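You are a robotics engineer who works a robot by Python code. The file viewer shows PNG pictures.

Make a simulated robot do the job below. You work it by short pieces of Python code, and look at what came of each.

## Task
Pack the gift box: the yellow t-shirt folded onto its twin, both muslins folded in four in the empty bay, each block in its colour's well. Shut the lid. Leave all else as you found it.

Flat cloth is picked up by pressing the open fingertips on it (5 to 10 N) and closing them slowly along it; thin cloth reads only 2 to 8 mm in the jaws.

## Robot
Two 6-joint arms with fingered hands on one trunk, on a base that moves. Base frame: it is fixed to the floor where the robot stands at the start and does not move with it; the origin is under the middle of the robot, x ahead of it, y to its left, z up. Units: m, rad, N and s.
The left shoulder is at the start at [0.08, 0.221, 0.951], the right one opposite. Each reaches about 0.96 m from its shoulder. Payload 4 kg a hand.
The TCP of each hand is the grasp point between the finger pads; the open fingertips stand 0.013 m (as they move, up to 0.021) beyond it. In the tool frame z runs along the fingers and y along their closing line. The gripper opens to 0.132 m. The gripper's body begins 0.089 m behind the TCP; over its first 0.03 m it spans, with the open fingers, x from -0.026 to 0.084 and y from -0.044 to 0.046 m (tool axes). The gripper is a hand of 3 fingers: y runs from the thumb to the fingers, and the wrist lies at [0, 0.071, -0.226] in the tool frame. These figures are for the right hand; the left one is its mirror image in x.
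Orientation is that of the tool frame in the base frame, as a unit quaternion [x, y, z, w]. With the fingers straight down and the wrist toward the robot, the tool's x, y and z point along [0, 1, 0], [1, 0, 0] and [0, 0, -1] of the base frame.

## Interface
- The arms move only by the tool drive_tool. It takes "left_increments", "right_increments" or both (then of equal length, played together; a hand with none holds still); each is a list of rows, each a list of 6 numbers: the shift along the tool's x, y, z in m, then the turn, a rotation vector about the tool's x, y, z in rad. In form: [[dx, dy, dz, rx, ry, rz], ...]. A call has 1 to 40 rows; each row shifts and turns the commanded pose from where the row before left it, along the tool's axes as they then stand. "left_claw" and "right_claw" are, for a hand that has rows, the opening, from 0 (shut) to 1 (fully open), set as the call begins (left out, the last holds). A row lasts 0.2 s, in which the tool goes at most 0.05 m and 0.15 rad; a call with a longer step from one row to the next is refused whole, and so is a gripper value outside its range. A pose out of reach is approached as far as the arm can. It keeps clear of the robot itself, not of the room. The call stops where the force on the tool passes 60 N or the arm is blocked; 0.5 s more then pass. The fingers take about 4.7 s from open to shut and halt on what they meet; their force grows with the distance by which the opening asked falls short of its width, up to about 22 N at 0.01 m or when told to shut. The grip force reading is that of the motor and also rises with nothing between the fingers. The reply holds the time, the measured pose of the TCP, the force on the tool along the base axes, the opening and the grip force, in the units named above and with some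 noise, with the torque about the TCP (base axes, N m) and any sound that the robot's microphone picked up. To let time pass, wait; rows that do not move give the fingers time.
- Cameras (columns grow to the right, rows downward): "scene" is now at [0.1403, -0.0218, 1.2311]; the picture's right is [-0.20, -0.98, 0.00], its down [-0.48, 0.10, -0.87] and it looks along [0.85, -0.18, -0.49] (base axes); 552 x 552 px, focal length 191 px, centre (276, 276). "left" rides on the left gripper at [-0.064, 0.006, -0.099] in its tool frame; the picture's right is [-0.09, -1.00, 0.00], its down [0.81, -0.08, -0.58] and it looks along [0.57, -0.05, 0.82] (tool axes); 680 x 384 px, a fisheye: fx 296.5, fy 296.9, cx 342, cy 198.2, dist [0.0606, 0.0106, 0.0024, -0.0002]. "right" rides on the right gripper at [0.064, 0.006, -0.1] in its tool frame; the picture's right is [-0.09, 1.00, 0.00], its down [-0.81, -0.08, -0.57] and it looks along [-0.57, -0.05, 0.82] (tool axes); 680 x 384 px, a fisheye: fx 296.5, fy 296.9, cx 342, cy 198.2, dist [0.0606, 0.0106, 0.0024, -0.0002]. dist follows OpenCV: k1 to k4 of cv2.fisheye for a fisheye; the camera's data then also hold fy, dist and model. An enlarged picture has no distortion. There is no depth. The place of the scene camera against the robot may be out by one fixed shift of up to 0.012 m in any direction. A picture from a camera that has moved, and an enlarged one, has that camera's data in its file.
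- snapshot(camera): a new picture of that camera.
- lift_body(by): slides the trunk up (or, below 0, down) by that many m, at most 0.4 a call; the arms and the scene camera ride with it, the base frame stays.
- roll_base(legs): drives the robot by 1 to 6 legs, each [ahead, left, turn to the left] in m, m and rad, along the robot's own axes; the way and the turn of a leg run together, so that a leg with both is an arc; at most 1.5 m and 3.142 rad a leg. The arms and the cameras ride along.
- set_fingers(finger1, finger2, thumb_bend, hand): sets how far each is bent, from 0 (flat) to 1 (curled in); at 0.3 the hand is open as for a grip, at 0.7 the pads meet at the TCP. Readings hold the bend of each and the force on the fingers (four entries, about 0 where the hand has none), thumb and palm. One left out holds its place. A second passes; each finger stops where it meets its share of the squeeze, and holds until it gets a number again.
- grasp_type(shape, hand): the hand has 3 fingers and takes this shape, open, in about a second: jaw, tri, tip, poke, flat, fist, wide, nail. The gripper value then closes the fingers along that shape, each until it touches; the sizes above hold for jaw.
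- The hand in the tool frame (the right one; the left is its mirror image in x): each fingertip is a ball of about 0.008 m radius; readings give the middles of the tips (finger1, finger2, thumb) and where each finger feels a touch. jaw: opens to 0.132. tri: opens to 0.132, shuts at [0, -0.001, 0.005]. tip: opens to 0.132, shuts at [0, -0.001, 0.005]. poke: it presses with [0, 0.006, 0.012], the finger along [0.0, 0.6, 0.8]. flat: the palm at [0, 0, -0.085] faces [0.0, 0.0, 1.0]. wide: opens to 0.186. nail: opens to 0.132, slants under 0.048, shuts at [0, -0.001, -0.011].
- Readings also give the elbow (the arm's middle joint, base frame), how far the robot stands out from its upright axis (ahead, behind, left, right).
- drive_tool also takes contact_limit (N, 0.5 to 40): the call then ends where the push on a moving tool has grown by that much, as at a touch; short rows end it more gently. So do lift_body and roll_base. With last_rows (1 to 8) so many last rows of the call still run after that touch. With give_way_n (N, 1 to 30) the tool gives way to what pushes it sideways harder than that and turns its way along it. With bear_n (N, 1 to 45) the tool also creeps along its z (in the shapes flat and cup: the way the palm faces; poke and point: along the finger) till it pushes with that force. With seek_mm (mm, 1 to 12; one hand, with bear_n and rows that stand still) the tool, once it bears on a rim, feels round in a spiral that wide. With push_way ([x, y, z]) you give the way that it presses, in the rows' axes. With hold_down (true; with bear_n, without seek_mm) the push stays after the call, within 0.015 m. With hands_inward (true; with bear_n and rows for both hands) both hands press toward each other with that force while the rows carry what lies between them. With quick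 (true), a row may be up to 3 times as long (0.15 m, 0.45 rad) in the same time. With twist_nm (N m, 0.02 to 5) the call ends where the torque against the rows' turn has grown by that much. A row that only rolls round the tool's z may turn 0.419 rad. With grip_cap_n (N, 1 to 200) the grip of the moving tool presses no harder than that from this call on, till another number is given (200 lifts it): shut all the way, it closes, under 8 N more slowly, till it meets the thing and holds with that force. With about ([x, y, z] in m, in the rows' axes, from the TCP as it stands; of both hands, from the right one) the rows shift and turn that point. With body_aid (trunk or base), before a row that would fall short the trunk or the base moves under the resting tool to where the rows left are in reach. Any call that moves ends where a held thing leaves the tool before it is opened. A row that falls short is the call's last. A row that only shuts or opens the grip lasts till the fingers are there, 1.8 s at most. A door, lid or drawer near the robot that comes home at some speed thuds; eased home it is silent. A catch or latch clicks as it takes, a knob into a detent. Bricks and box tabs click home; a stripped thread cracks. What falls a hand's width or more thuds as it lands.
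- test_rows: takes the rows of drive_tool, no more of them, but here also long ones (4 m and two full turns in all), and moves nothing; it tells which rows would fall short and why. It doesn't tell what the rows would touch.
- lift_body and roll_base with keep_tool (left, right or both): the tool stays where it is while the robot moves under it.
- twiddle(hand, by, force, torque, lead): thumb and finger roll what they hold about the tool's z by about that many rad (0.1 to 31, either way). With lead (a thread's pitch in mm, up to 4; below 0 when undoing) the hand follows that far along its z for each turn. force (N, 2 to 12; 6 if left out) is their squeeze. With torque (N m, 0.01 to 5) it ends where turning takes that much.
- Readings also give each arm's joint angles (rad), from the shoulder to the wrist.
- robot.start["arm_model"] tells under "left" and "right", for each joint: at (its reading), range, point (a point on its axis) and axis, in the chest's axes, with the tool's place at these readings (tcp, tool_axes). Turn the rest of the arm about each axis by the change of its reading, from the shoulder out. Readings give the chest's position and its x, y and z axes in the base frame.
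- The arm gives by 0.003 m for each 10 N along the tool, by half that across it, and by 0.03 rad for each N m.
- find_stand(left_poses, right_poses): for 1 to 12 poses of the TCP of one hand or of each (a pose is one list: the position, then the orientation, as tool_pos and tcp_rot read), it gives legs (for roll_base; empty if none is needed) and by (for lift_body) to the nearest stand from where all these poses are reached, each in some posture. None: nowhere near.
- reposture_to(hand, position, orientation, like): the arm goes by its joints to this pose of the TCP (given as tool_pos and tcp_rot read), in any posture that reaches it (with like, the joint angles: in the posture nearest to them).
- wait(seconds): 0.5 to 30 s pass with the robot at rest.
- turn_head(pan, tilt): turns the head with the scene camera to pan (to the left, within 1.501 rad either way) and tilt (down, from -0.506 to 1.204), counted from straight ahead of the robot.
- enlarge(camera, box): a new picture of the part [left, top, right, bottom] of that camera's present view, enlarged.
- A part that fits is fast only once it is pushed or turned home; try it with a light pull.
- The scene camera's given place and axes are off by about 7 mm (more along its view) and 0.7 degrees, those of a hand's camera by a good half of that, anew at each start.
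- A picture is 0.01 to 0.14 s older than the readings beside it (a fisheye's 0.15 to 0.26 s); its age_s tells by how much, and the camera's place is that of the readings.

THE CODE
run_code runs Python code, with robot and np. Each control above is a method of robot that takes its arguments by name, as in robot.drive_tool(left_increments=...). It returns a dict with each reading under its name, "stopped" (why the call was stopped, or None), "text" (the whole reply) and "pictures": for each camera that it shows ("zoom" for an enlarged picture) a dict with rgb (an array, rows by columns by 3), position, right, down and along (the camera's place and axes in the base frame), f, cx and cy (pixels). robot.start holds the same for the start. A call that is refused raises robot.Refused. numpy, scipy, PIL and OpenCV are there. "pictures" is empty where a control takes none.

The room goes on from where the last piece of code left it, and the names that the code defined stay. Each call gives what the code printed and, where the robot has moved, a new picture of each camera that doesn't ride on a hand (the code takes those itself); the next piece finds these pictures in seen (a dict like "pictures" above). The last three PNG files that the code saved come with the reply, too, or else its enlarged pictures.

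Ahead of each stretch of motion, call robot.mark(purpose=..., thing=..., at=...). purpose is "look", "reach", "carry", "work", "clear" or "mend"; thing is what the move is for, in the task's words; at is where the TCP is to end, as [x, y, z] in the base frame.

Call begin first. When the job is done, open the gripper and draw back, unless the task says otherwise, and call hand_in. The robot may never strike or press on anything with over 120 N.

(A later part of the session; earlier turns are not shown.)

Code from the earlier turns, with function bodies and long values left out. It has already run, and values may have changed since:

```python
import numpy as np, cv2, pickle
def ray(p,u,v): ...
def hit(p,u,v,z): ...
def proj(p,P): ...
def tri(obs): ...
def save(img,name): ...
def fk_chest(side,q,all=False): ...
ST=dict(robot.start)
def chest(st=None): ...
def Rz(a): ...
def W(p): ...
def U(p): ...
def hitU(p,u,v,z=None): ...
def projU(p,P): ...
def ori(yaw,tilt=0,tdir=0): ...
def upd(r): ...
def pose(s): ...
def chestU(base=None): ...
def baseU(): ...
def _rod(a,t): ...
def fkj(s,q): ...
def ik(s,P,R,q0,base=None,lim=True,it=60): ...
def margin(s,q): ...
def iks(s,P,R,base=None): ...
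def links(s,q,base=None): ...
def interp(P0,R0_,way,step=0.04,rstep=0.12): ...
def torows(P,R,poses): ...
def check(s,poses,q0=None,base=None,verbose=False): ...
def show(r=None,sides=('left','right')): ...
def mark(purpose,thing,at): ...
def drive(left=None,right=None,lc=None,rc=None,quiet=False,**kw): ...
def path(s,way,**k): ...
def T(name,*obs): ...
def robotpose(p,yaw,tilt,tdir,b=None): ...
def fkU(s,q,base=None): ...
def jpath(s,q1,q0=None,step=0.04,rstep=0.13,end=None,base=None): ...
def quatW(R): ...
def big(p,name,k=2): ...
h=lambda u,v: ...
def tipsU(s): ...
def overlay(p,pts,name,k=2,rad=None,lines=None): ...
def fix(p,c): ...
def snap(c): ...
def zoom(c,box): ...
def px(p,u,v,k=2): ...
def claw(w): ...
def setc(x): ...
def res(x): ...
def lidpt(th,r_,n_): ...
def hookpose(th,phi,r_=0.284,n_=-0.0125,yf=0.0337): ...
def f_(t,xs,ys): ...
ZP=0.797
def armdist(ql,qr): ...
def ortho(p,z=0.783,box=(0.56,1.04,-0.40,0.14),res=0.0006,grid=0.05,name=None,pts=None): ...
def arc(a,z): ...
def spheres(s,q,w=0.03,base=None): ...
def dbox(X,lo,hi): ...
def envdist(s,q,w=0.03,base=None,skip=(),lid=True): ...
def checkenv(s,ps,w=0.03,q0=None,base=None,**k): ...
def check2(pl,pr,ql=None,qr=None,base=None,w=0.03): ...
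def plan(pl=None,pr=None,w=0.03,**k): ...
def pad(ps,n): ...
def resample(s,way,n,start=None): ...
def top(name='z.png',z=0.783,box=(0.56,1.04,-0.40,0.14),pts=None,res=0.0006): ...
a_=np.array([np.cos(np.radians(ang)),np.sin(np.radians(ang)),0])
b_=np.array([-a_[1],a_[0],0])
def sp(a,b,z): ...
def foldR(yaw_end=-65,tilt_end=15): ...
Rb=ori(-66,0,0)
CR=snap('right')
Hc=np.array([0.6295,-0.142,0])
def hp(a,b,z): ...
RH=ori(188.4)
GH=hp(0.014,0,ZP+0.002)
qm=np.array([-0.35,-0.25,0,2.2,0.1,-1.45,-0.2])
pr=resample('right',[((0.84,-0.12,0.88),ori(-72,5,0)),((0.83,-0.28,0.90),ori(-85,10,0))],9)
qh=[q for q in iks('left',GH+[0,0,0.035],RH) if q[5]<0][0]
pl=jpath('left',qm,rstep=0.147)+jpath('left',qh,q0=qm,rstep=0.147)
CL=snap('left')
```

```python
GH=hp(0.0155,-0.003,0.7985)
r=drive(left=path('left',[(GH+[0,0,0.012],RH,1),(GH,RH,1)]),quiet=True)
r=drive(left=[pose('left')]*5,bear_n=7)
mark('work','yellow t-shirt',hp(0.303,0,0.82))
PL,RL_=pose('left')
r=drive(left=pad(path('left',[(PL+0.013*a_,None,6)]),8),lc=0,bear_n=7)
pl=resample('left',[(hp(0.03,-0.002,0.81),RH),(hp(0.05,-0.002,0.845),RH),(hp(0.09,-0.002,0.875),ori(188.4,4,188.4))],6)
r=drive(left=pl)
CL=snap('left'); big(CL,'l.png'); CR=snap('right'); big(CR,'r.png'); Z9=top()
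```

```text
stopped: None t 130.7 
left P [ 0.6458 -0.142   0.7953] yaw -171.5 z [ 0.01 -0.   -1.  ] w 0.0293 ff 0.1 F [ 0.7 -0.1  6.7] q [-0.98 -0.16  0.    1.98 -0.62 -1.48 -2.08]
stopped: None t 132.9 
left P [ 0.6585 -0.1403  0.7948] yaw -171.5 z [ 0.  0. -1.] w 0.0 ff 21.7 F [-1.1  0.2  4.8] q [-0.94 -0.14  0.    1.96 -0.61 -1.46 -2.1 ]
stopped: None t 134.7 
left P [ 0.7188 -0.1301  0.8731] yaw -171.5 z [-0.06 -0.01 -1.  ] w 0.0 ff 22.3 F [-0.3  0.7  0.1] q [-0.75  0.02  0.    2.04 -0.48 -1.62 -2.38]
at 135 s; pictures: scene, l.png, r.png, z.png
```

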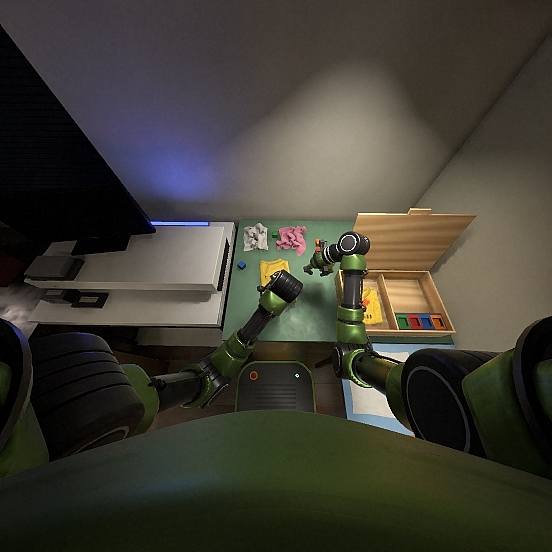

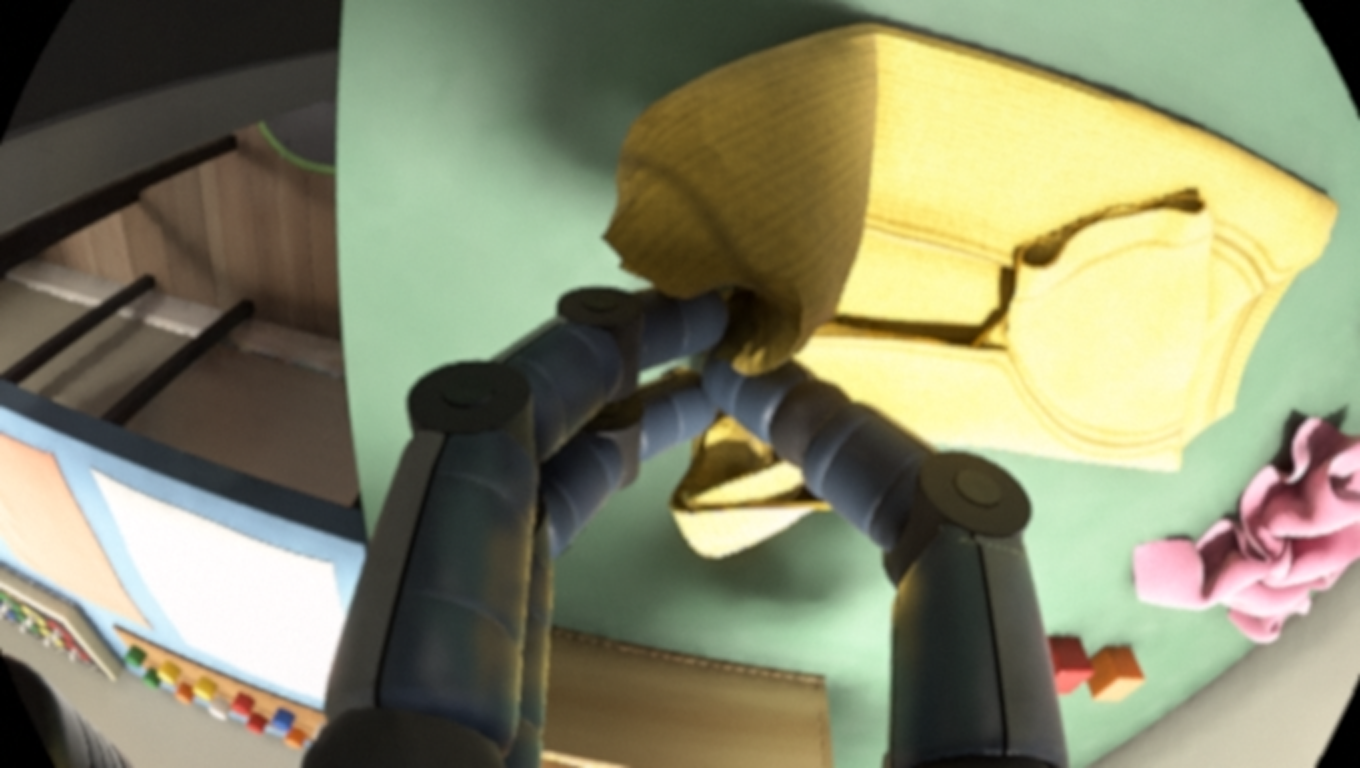

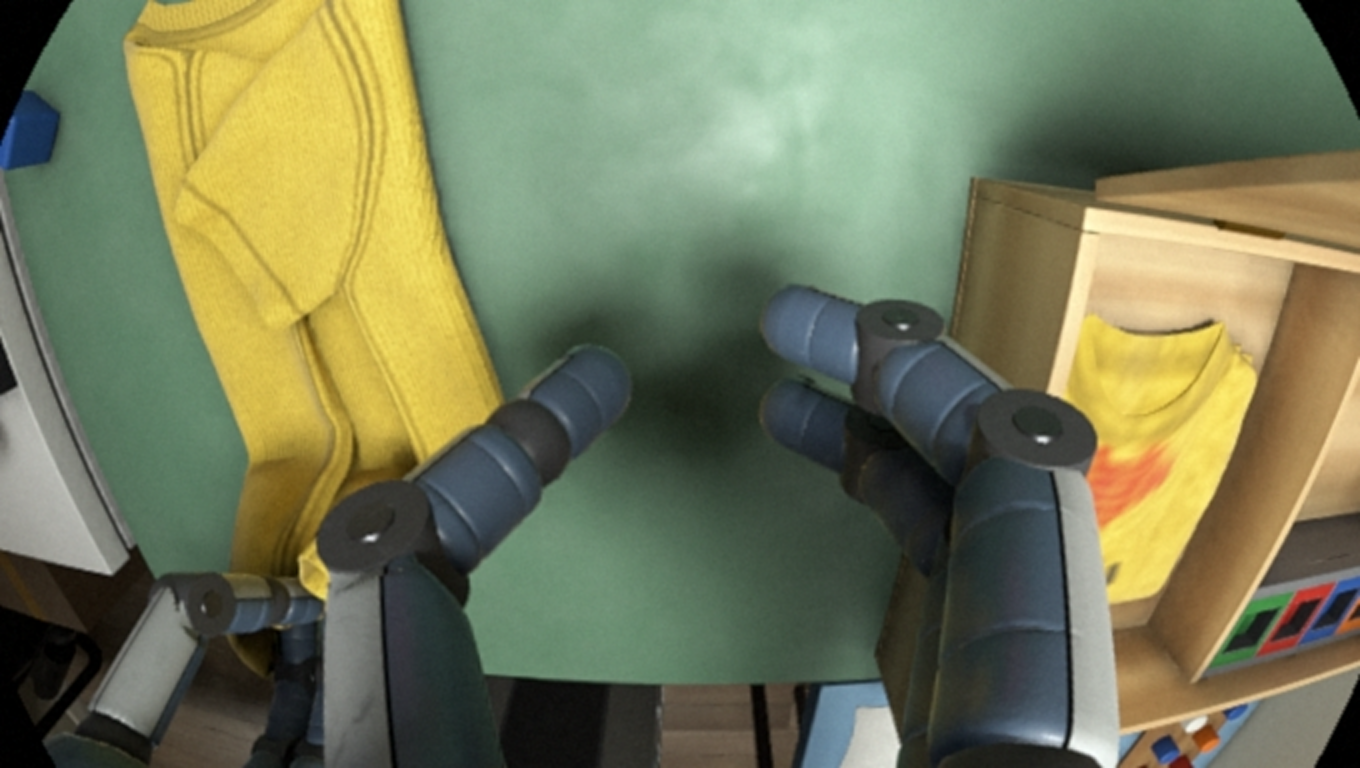

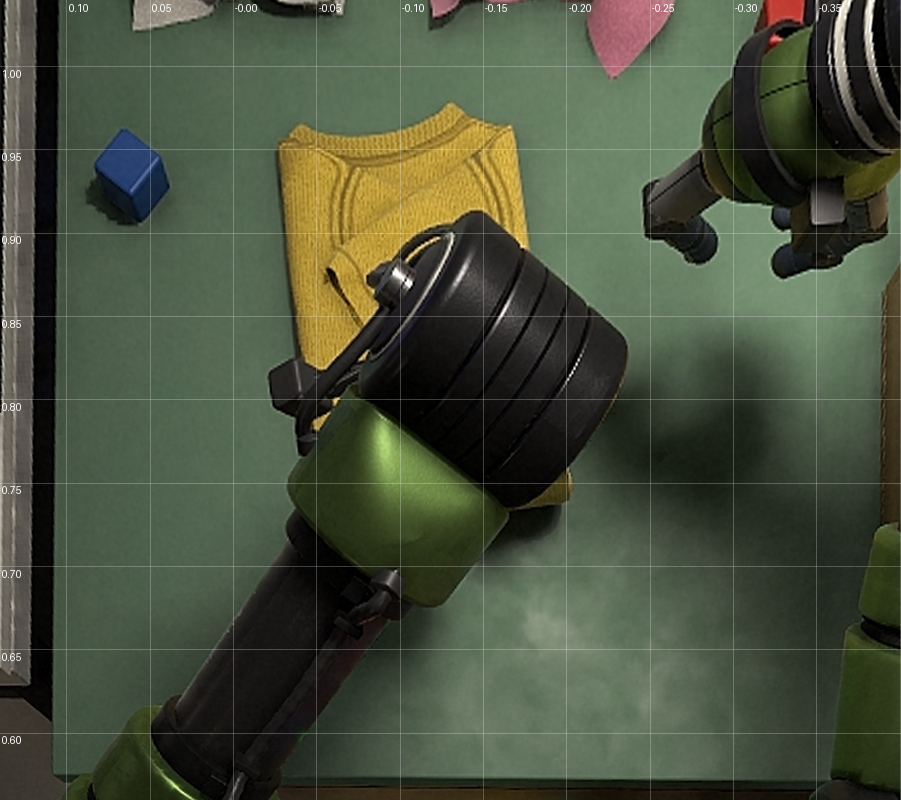

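```python
pl=resample('left',[(hp(0.13,-0.002,0.897),ori(188.4,8,188.4)),(hp(0.175,-0.001,0.903),ori(188.4,14,188.4)),(hp(0.23,0,0.888),ori(188.4,24,188.4)),(hp(0.275,0,0.858),ori(188.4,33,188.4)),(hp(0.298,0,0.83),ori(188.4,38,188.4))],12)
plan(pl,None,w=0)
r=drive(left=pl)
CL=snap('left'); big(CL,'l.png'); CR=snap('right'); big(CR,'r.png'); Z9=top()
```

```text
left n 12 err 0.0001 margin 0.29 dq 0.3 q [-0.32  0.88  0.    0.54 -0.01 -1.39 -2.68] step 0.021 0.06 [(0.031, 'tmid', 'table', 11)]
arms (0.072, 'body', 'body', 2)
stopped: None t 138.5 
left P [ 0.9251 -0.1     0.8294] yaw -172.0 z [-0.61 -0.09 -0.79] w 0.0 ff 21.8 F [0.9 1.2 0.9] q [-0.32  0.86  0.    0.59 -0.01 -1.41 -2.68]
at 140 s; pictures: scene, l.png, r.png, z.png
```

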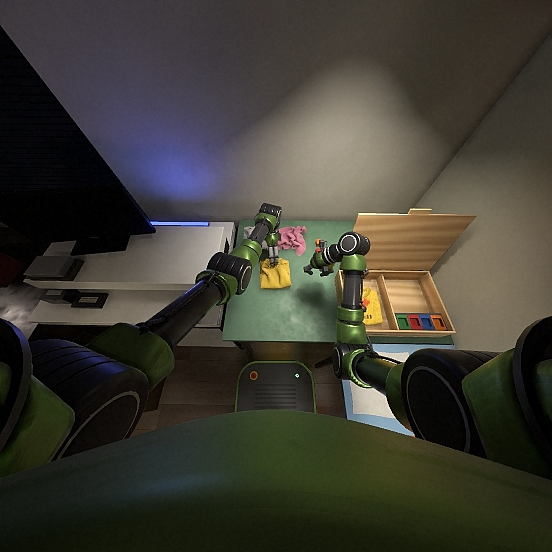

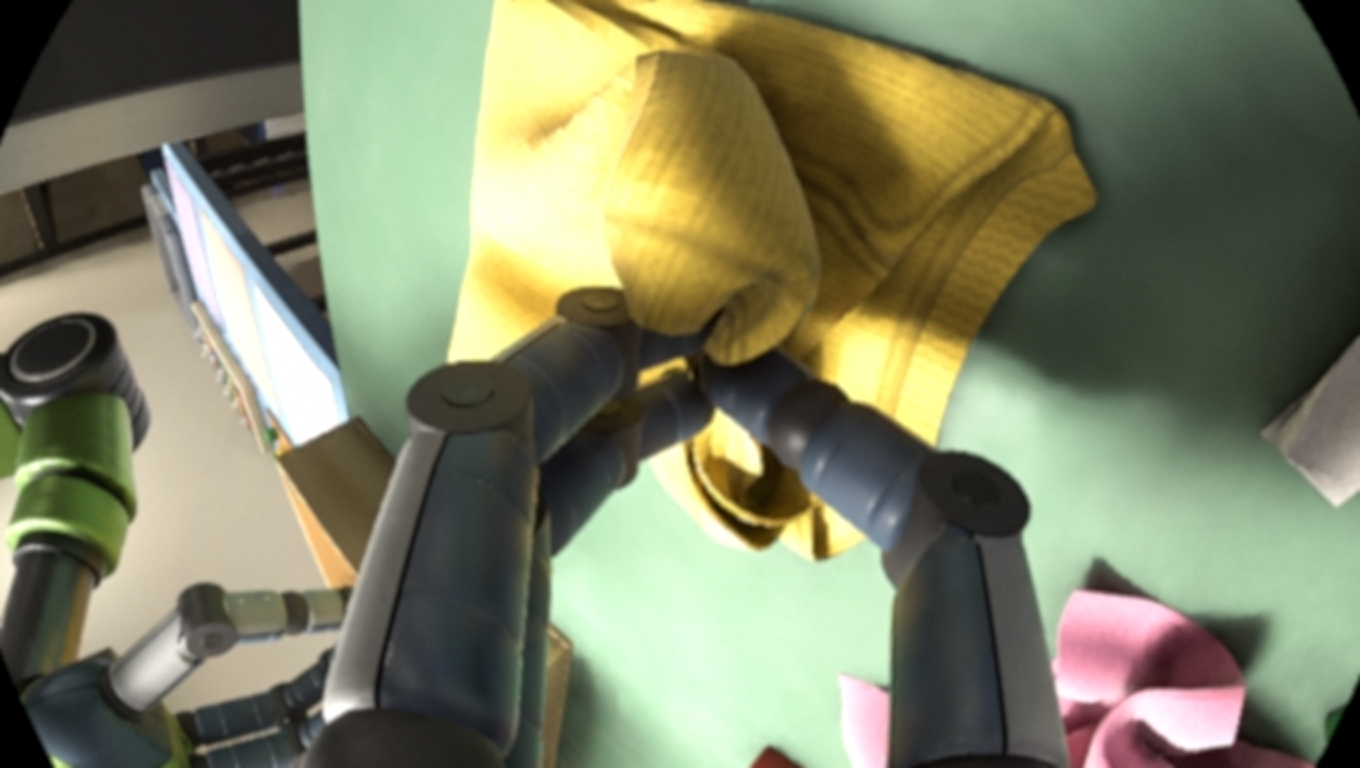

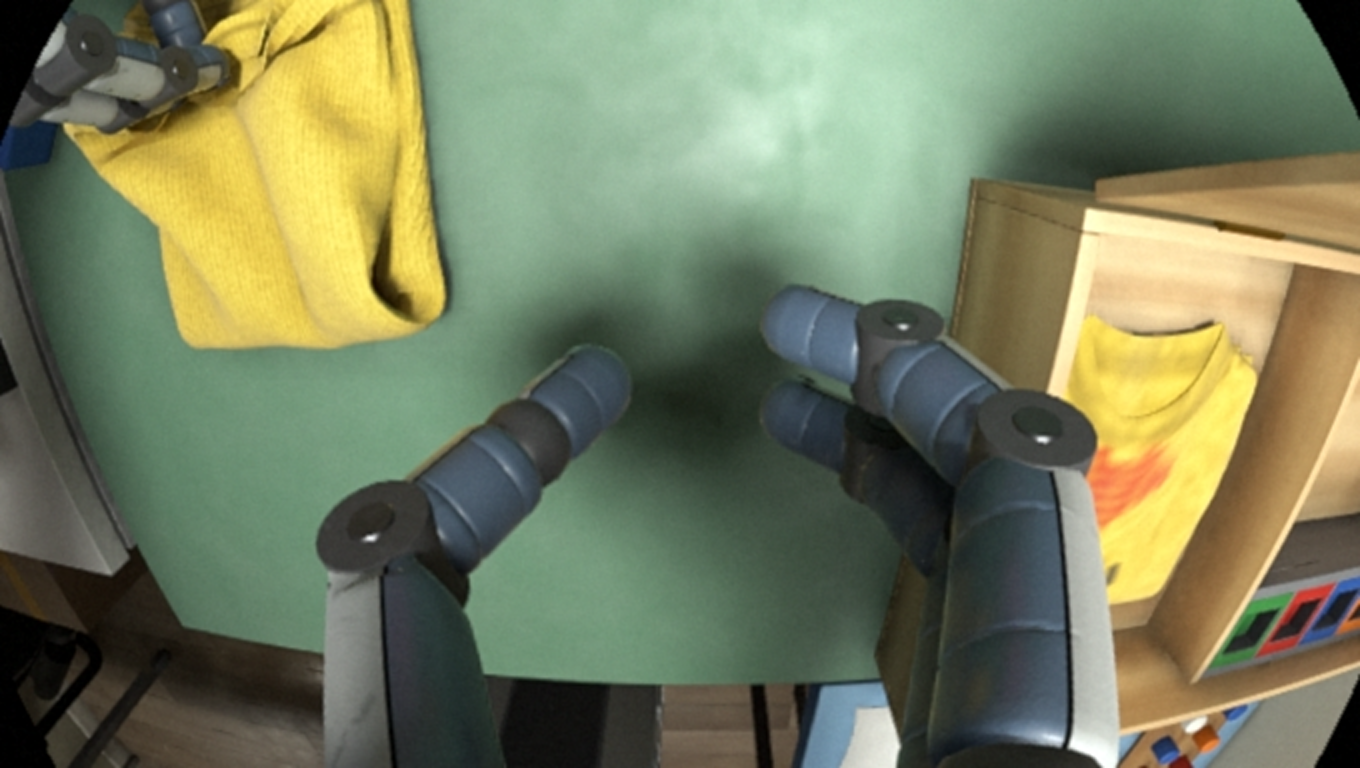

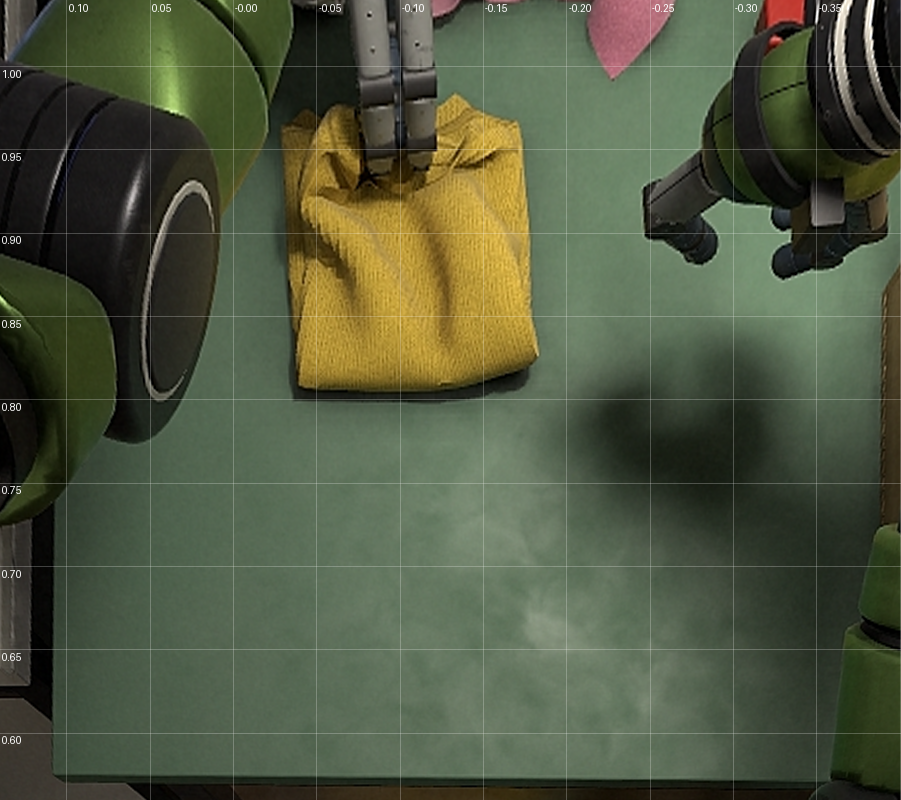

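```python
mark('clear','yellow t-shirt',hp(0.35,0,0.87))
pl=path('left',[(hp(0.310,0,0.826),ori(188.4,28,188.4),5),(hp(0.335,0,0.818),ori(188.4,12,188.4),4),(hp(0.352,0,0.815),ori(188.4,6,188.4),2),(hp(0.352,0,0.87),ori(188.4,0,188.4),3)])
plan(pl,None)
r=drive(left=pl,lc=claw(0.028))
CL=snap('left'); big(CL,'l.png'); CR=snap('right'); big(CR,'r.png'); Z9=top()
```

```text
left n 14 err 0.0001 margin 0.32 dq 0.09 q [-0.4   0.51  0.    1.33 -0.36 -1.23 -2.59] step 0.018 0.07 [(0.023, 'tmid', 'table', 0)]
arms (0.099, 'wrist', 'cam', 10)
stopped: None t 143.8 
left P [ 0.9766 -0.09    0.8705] yaw -171.4 z [-0.01 -0.   -1.  ] w 0.0295 ff 0.0 F [-0.2  1.1 -0.3] q [-0.4   0.51  0.    1.34 -0.35 -1.25 -2.59]
at 144 s; pictures: scene, l.png, r.png, z.png
```

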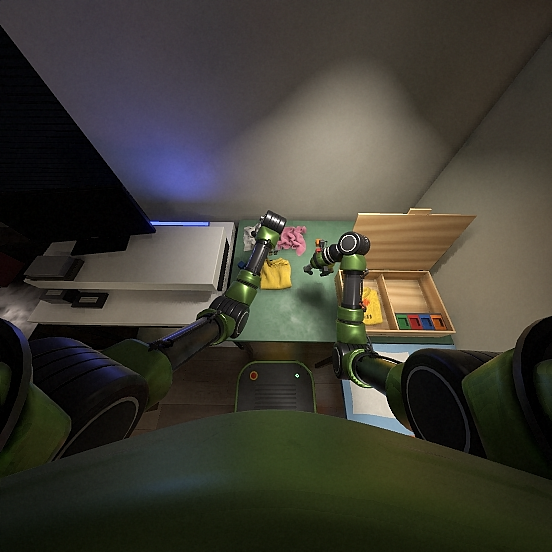

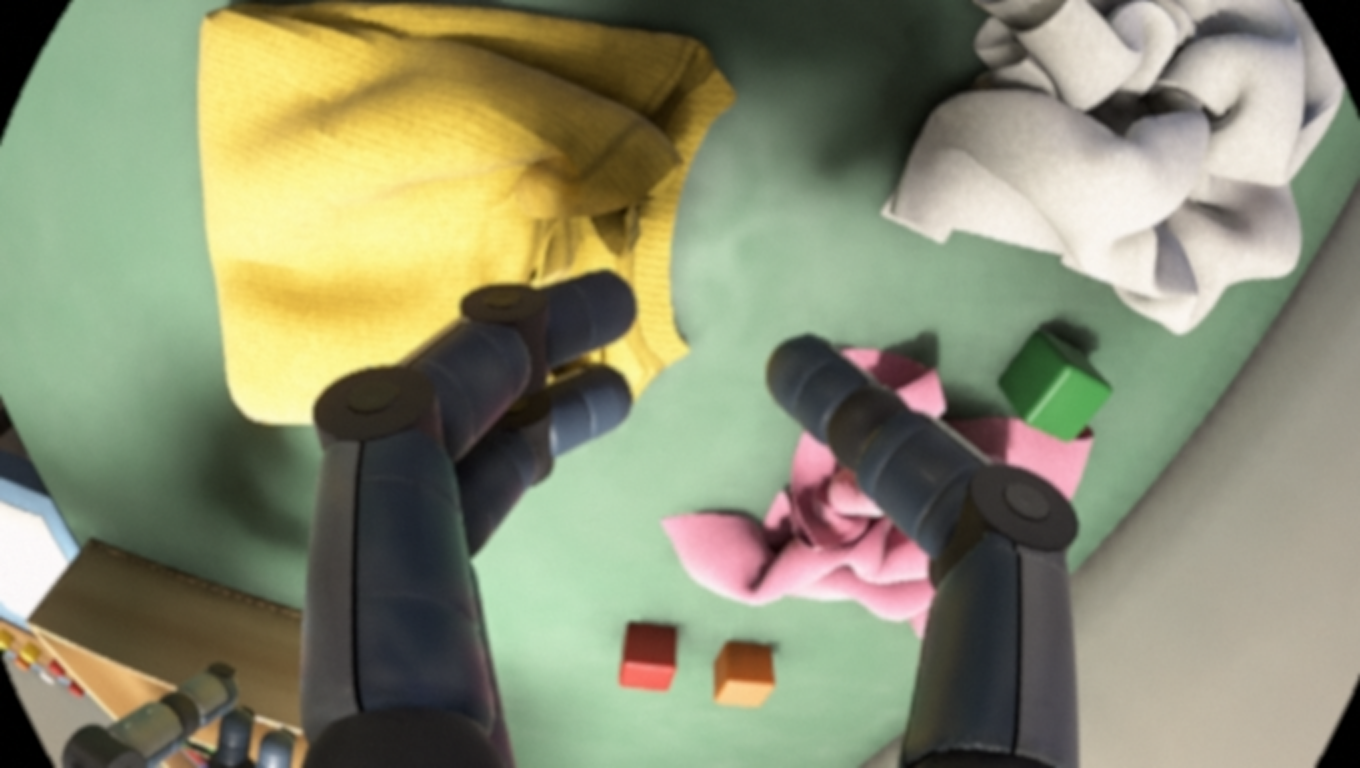

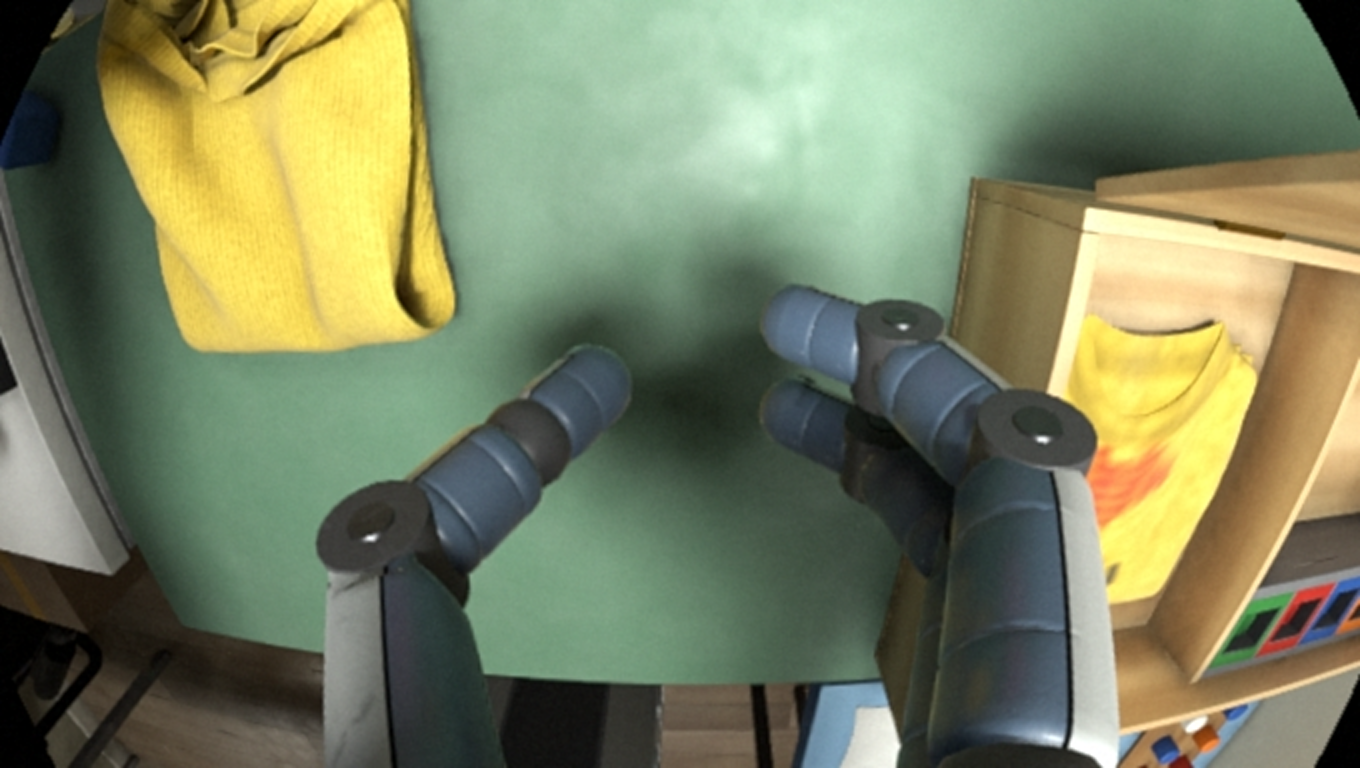

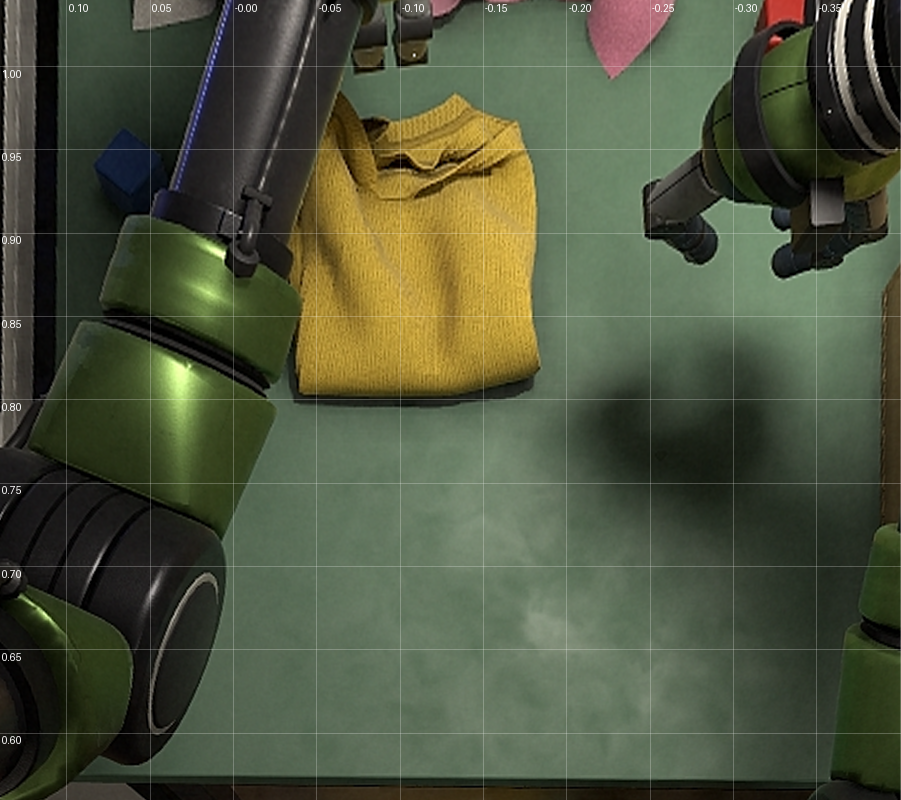

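```python
Za=zoom('scene',[250,245,300,295]); Zb=zoom('left',[200,20,400,220]); Zc=zoom('right',[30,0,250,190])
```

```text
at 144 s; pictures: 208_zoom.png, 209_zoom.png, 210_zoom.png
```

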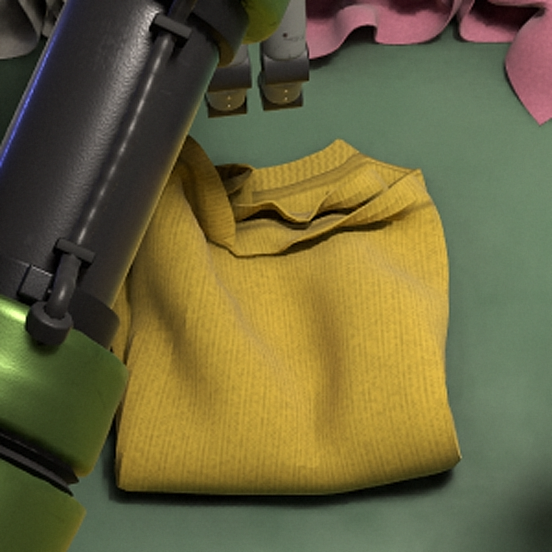

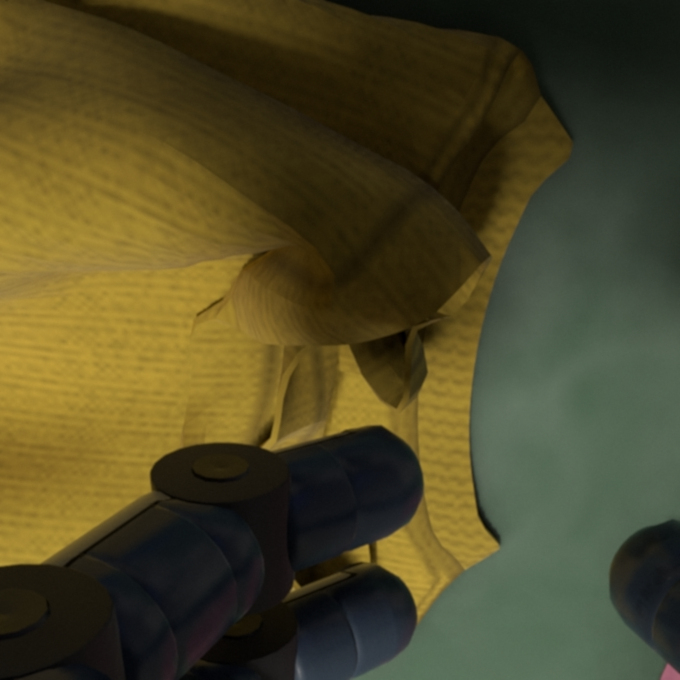

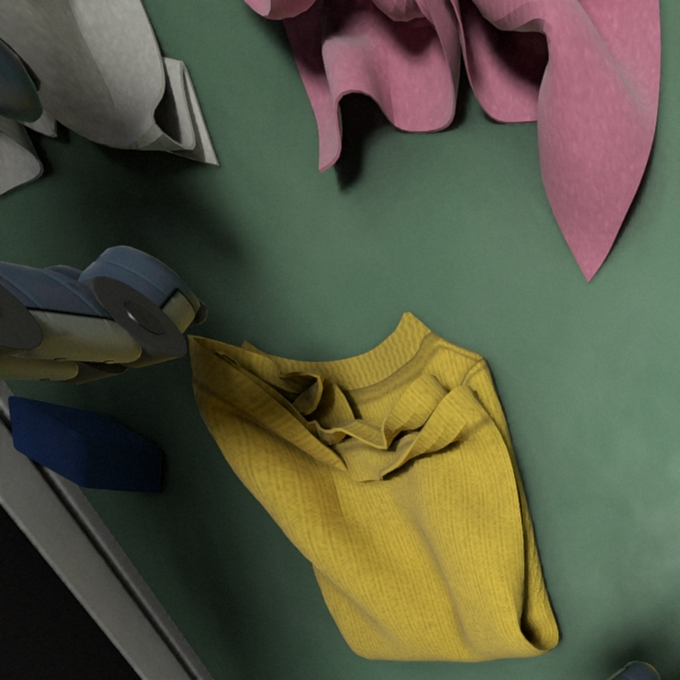

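```python
T('corner',(Za,190,135),(Zb,490,256),(Zc,188,335)); T('tail L',(Za,237,254),(Zb,196,317),(Zc,348,470)); T('tail M',(Za,280,254),(Zc,382,478))
T('corner R',(Za,421,170),(Zc,463,384)); T('fold R',(Za,461,457),(Zc,556,643)); T('fold L',(Za,118,487),(Zc,362,657)); T('collar',(Za,337,139),(Zc,406,312),(Zb,500,545)); T('mid',(Za,308,226),(Zc,386,449))
```

```text
corner [ 0.9621 -0.0621  0.8203] [0.0054 0.0039 0.0032]
tail L [ 0.9122 -0.0886  0.8009] [0.0025 0.0013 0.0031]
tail M [ 0.9105 -0.1065  0.8014] [0.0012 0.0012]
corner R [ 0.9474 -0.169   0.8114] [0.0002 0.0002]
fold R [ 0.8139 -0.1831  0.7955] [0.0003 0.0003]
fold L [ 0.8018 -0.0392  0.7928] [0.0019 0.0019]
collar [ 0.9846 -0.1339  0.7845] [0.0022 0.0003 0.0024]
mid [ 0.9222 -0.1185  0.8065] [0.0015 0.0015]
at 144 s; pictures: none, as the robot has not moved
```

```python
Rb=ori(186); A=np.array([0.908,-0.101,0.0]); dA=np.array([0.995,0.10,0])
mark('mend','yellow t-shirt hem',A+[0,0,0.803])
r=drive(left=path('left',[(A+[0,0,0.85],Rb,4),(A+[0,0,0.815],Rb,2)]),lc=claw(0.008))
r=drive(left=path('left',[(A+[0,0,0.799],Rb,6)]),contact_limit=3)
CL=snap('left'); big(CL,'l.png'); print(tipsU('left'))
```

```text
stopped: None t 146.2 
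left P [ 0.9094 -0.1007  0.8149] yaw -174.1 z [ 0.  0. -1.] w 0.0076 ff 0.1 F [-0.6  0.5  0.7] q [-0.47  0.31  0.    1.47 -0.38 -1.19 -2.55]
stopped: stopped in row 6 (left hand): the force on the tool changed by as much as was asked; the commanded pose now lies on the row's line, as far along as the tool got t 148.1 
left P [ 0.9085 -0.1013  0.8035] yaw -174.1 z [ 0.  0. -1.] w 0.0084 ff 0.0 F [-0.4  0.5  2.8] q [-0.47  0.31  0.    1.44 -0.39 -1.16 -2.53]
[[ 0.897  -0.0901  0.7983]
 [ 0.8981 -0.1145  0.7982]
 [ 0.9208 -0.1     0.7989]]
at 148 s; pictures: scene, l.png
```

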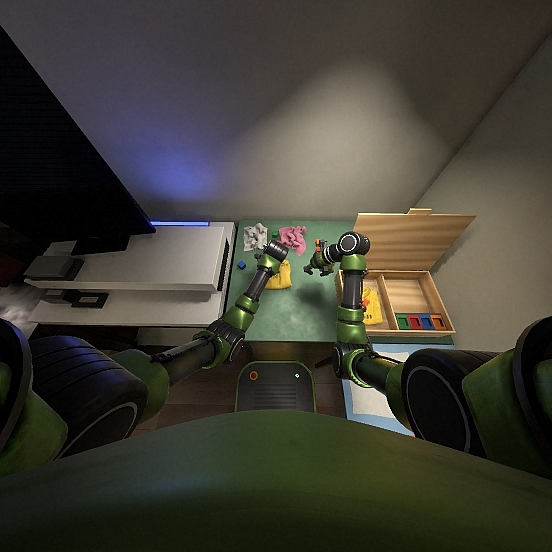

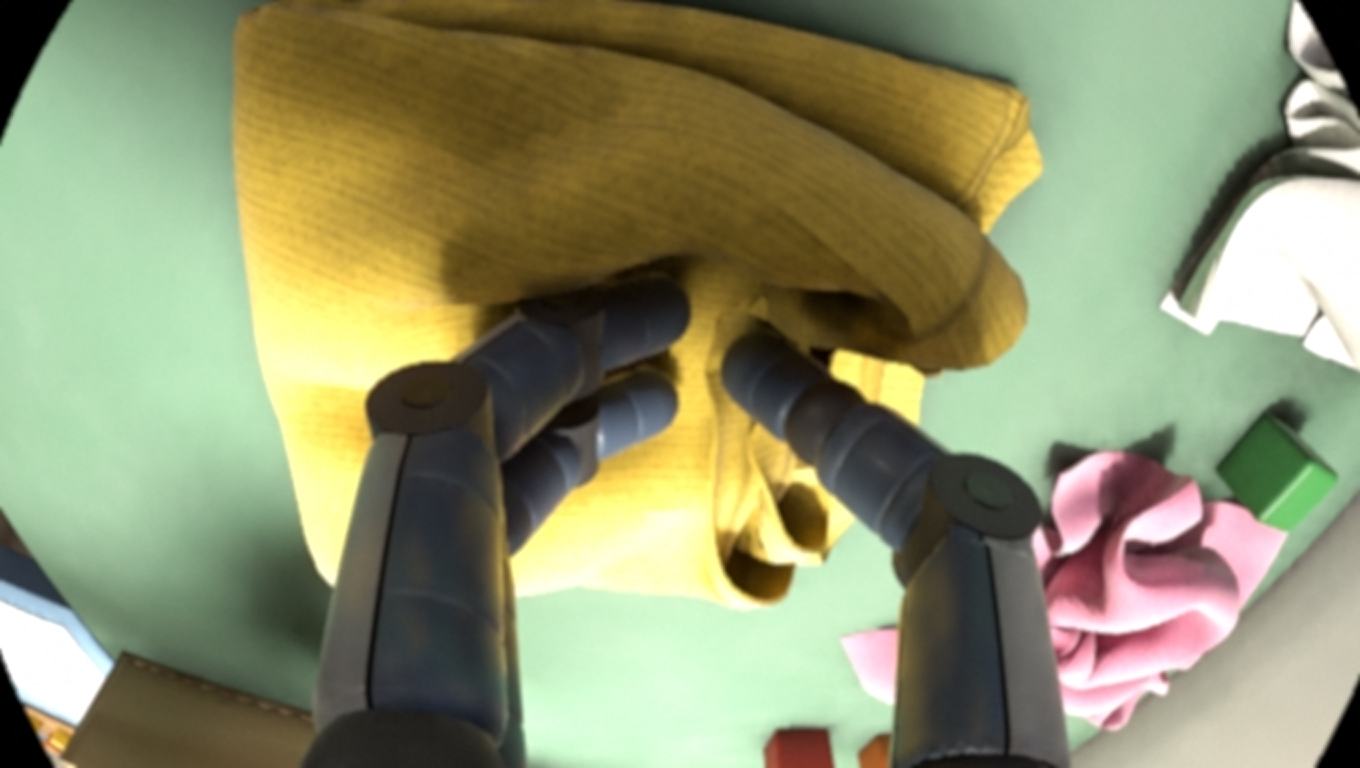

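```python
P,R=pose('left')
r=drive(left=path('left',[(P+0.023*dA+[0,0,-0.0012],None,9)]),lc=claw(0.056))
P,R=pose('left')
r=drive(left=path('left',[(P+[0,0,0.015],None,1),(P+[0,0,0.06],None,2)]))
CL=snap('left'); big(CL,'l.png'); CR=snap('right'); big(CR,'r.png'); Z9=top()
```

```text
stopped: None t 150.6 
left P [ 0.9315 -0.098   0.8032] yaw -174.1 z [-0.  0. -1.] w 0.054 ff 0.2 F [-1.8  0.9  3.4] q [-0.44  0.37  0.    1.36 -0.38 -1.13 -2.55]
stopped: None t 151.8 
left P [ 0.9311 -0.0977  0.8627] yaw -174.1 z [ 0.  0. -1.] w 0.0552 ff 0.0 F [-0.6  0.9 -0.1] q [-0.44  0.38  0.    1.51 -0.35 -1.28 -2.61]
at 152 s; pictures: scene, l.png, r.png, z.png
```

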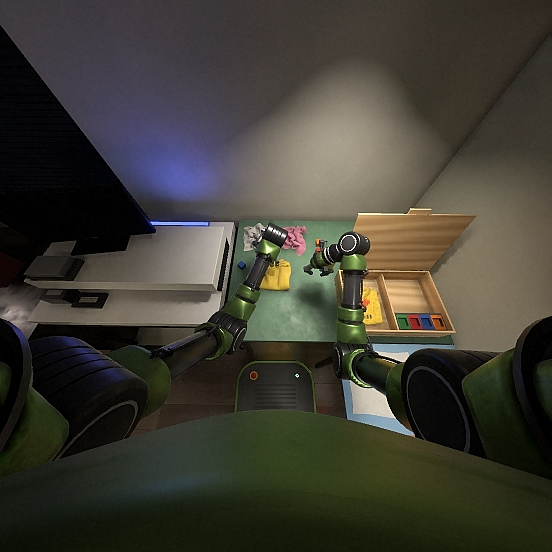

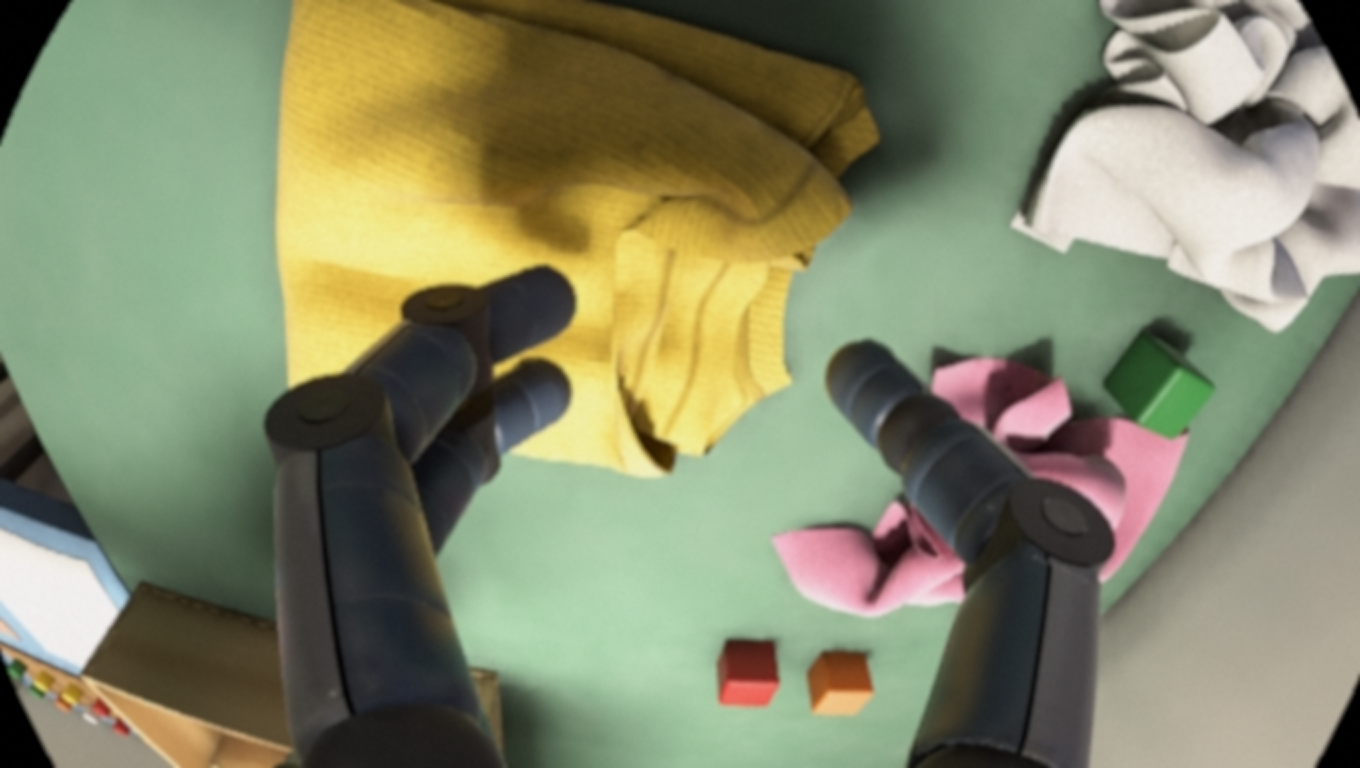

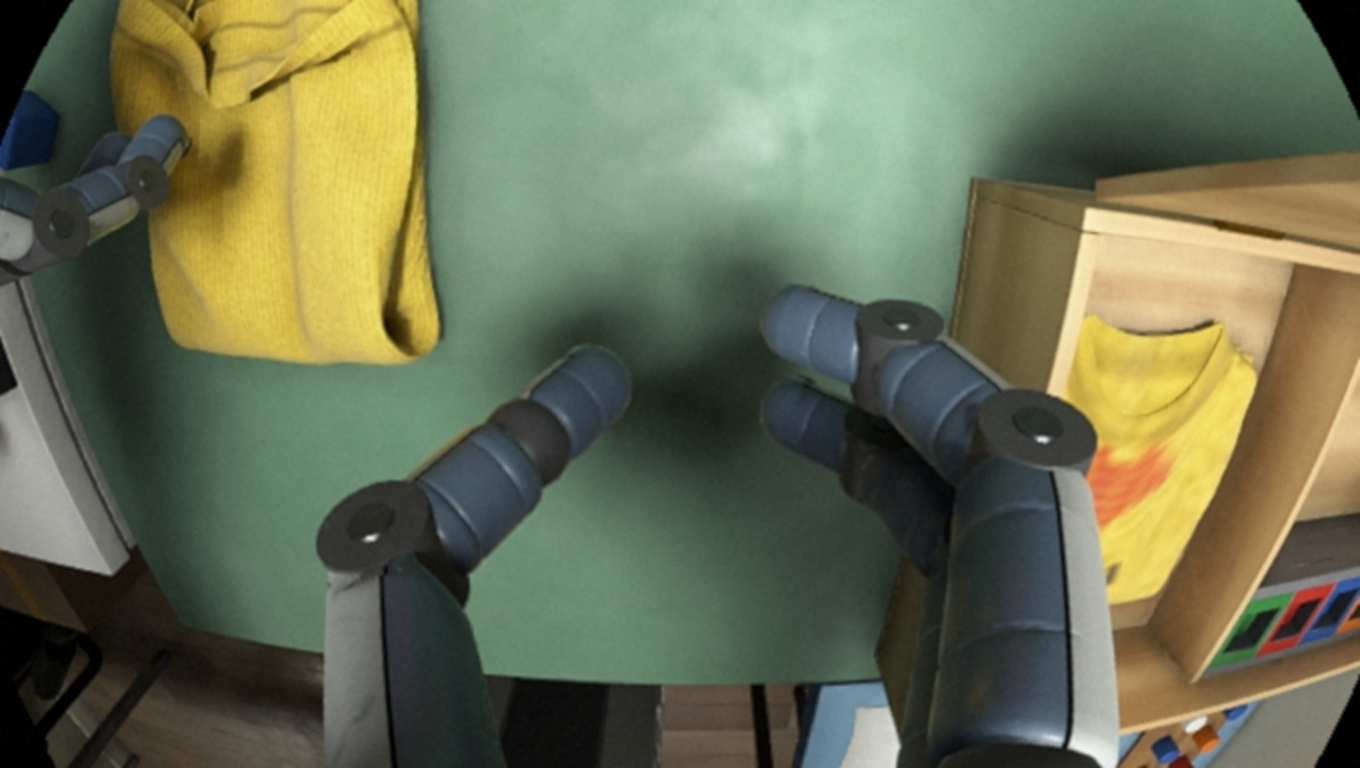

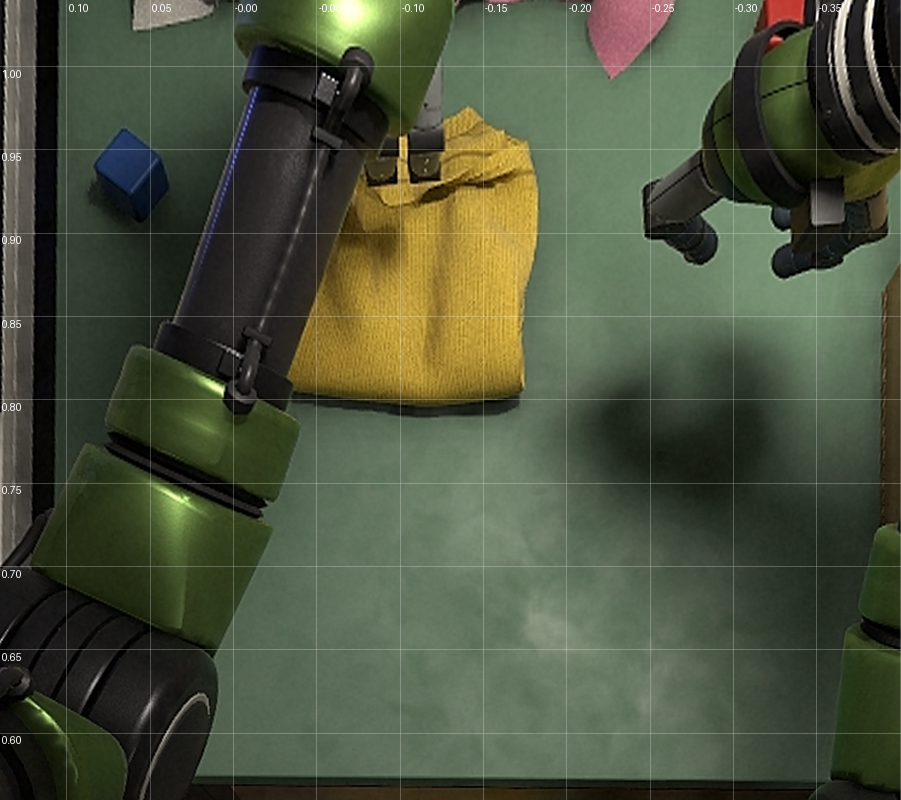

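```python
_=ortho(CL,z=0.79,name='l0.png')
qm=np.array([-0.05,0.15,0,2.1,0.1,-1.45,0.0]); qe=np.array([0.25,0.05,0,2.2,0.6,-1.3,2.25])
pl=jpath('left',qm,rstep=0.147)+jpath('left',qe,q0=qm,rstep=0.147)
print(np.array([p for p,_ in pl]).round(3)[::3])
GS=np.array([0.875,-0.052,0.80]); RS=ori(-90,5,-90)
pr=resample('right',[((0.87,-0.14,0.885),ori(-90,3,-60)),(GS+[0,0,0.035],RS)],9)
pr=[pose('right')]*(len(pl)-9)+pr
plan(pl,pr,w=0.04)
```

```text
[[ 0.932 -0.102  0.867]
 [ 0.941 -0.112  0.888]
 [ 0.956 -0.113  0.919]
 [ 0.974 -0.102  0.957]
 [ 0.991 -0.075  0.997]
 [ 1.001 -0.036  1.035]
 [ 1.003  0.012  1.065]
 [ 0.994  0.064  1.086]
 [ 0.99   0.111  1.082]
 [ 0.976  0.15   1.068]
 [ 0.957  0.178  1.046]
 [ 0.933  0.19   1.021]
 [ 0.908  0.186  1.001]
 [ 0.886  0.169  0.991]]
left n 40 err 0.0 margin 0.37 dq 0.13 q [ 0.25  0.05  0.    2.2   0.6  -1.3   2.25] step 0.019 0.14 [(0.032, 'tip', 'shelf', 39), (0.087, 'mid', 'table', 0)]
right n 40 err 0.0 margin 0.09 dq 0.09 q [-0.44  0.42  0.    1.38  0.54 -1.52  2.07] step 0.028 0.03 [(0.052, 'tmid', 'table', 39), (0.054, 'knu', 'lid', 0)]
arms (0.088, 'knu', 'tknu', 2)
at 152 s; pictures: l0.png
```

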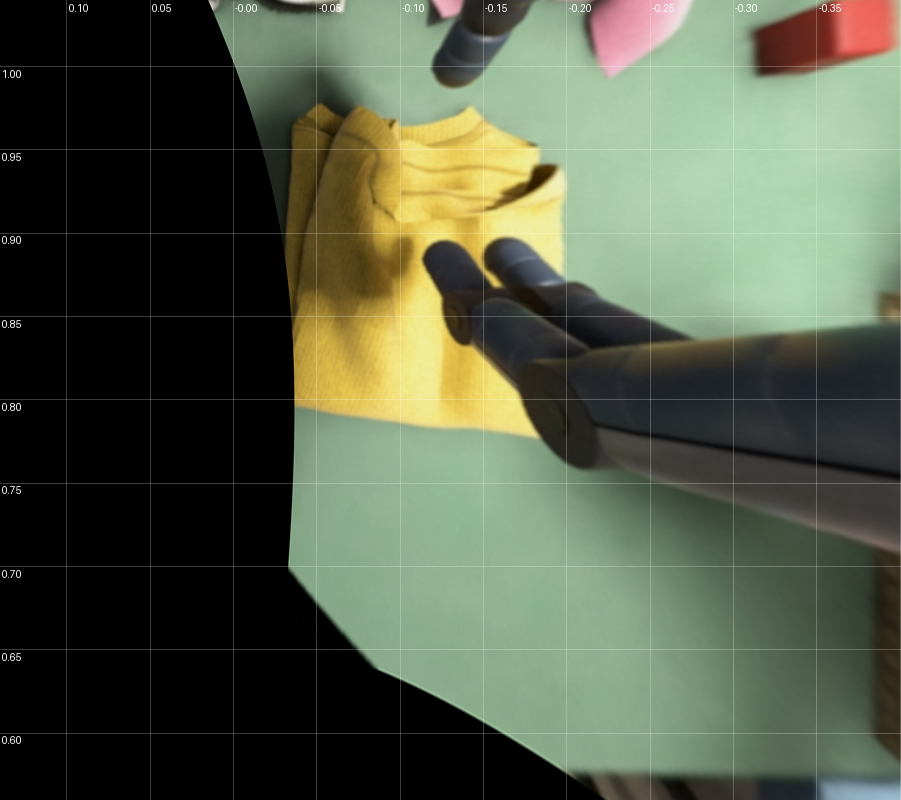

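```python
qe=np.array([0.2,0.05,0,2.23,0.6,-1.3,2.25])
pl=jpath('left',qm,rstep=0.147)+jpath('left',qe,q0=qm,rstep=0.147)
if len(pl)>40: pl=jpath('left',qm,rstep=0.149)+jpath('left',qe,q0=qm,rstep=0.149)
pr=resample('right',[((0.87,-0.14,0.885),ori(-90,3,-60)),(GS+[0,0,0.04],RS)],12)
pr=[pose('right')]*(len(pl)-12)+pr
plan(pl,pr,w=0.04)
mark('reach','yellow t-shirt',GS)
r=drive(left=pl,right=pr,lc=claw(0.03),rc=claw(0.038))
CL=snap('left'); big(CL,'l.png'); CR=snap('right'); big(CR,'r.png'); _=ortho(CR,z=0.788,name='r0.png',pts=tipsU('right'))
```

```text
left n 40 err 0.0 margin 0.34 dq 0.13 q [ 0.2   0.05  0.    2.23  0.6  -1.3   2.25] step 0.019 0.14 [(0.044, 'tip', 'shelf', 39), (0.087, 'mid', 'table', 0)]
right n 40 err 0.0 margin 0.09 dq 0.06 q [-0.44  0.43  0.    1.39  0.54 -1.53  2.07] step 0.022 0.03 [(0.054, 'knu', 'lid', 0), (0.057, 'tmid', 'table', 39)]
arms (0.088, 'knu', 'tknu', 2)
stopped: None t 161.0 
left P [0.8877 0.1449 1.0027] yaw 136.4 z [ 0.5   0.04 -0.87] w 0.0294 ff 0.0 F [-0.6  0.8  1.1] q [ 0.2   0.05  0.    2.24  0.6  -1.3   2.25]
right P [ 0.8749 -0.052   0.8395] yaw -89.8 z [ 0.   -0.09 -1.  ] w 0.0386 ff 0.0 F [ 0.2 -0.3 -0.5] q [-0.44  0.42  0.    1.4   0.55 -1.53  2.07]
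at 161 s; pictures: scene, l.png, r.png, r0.png
```

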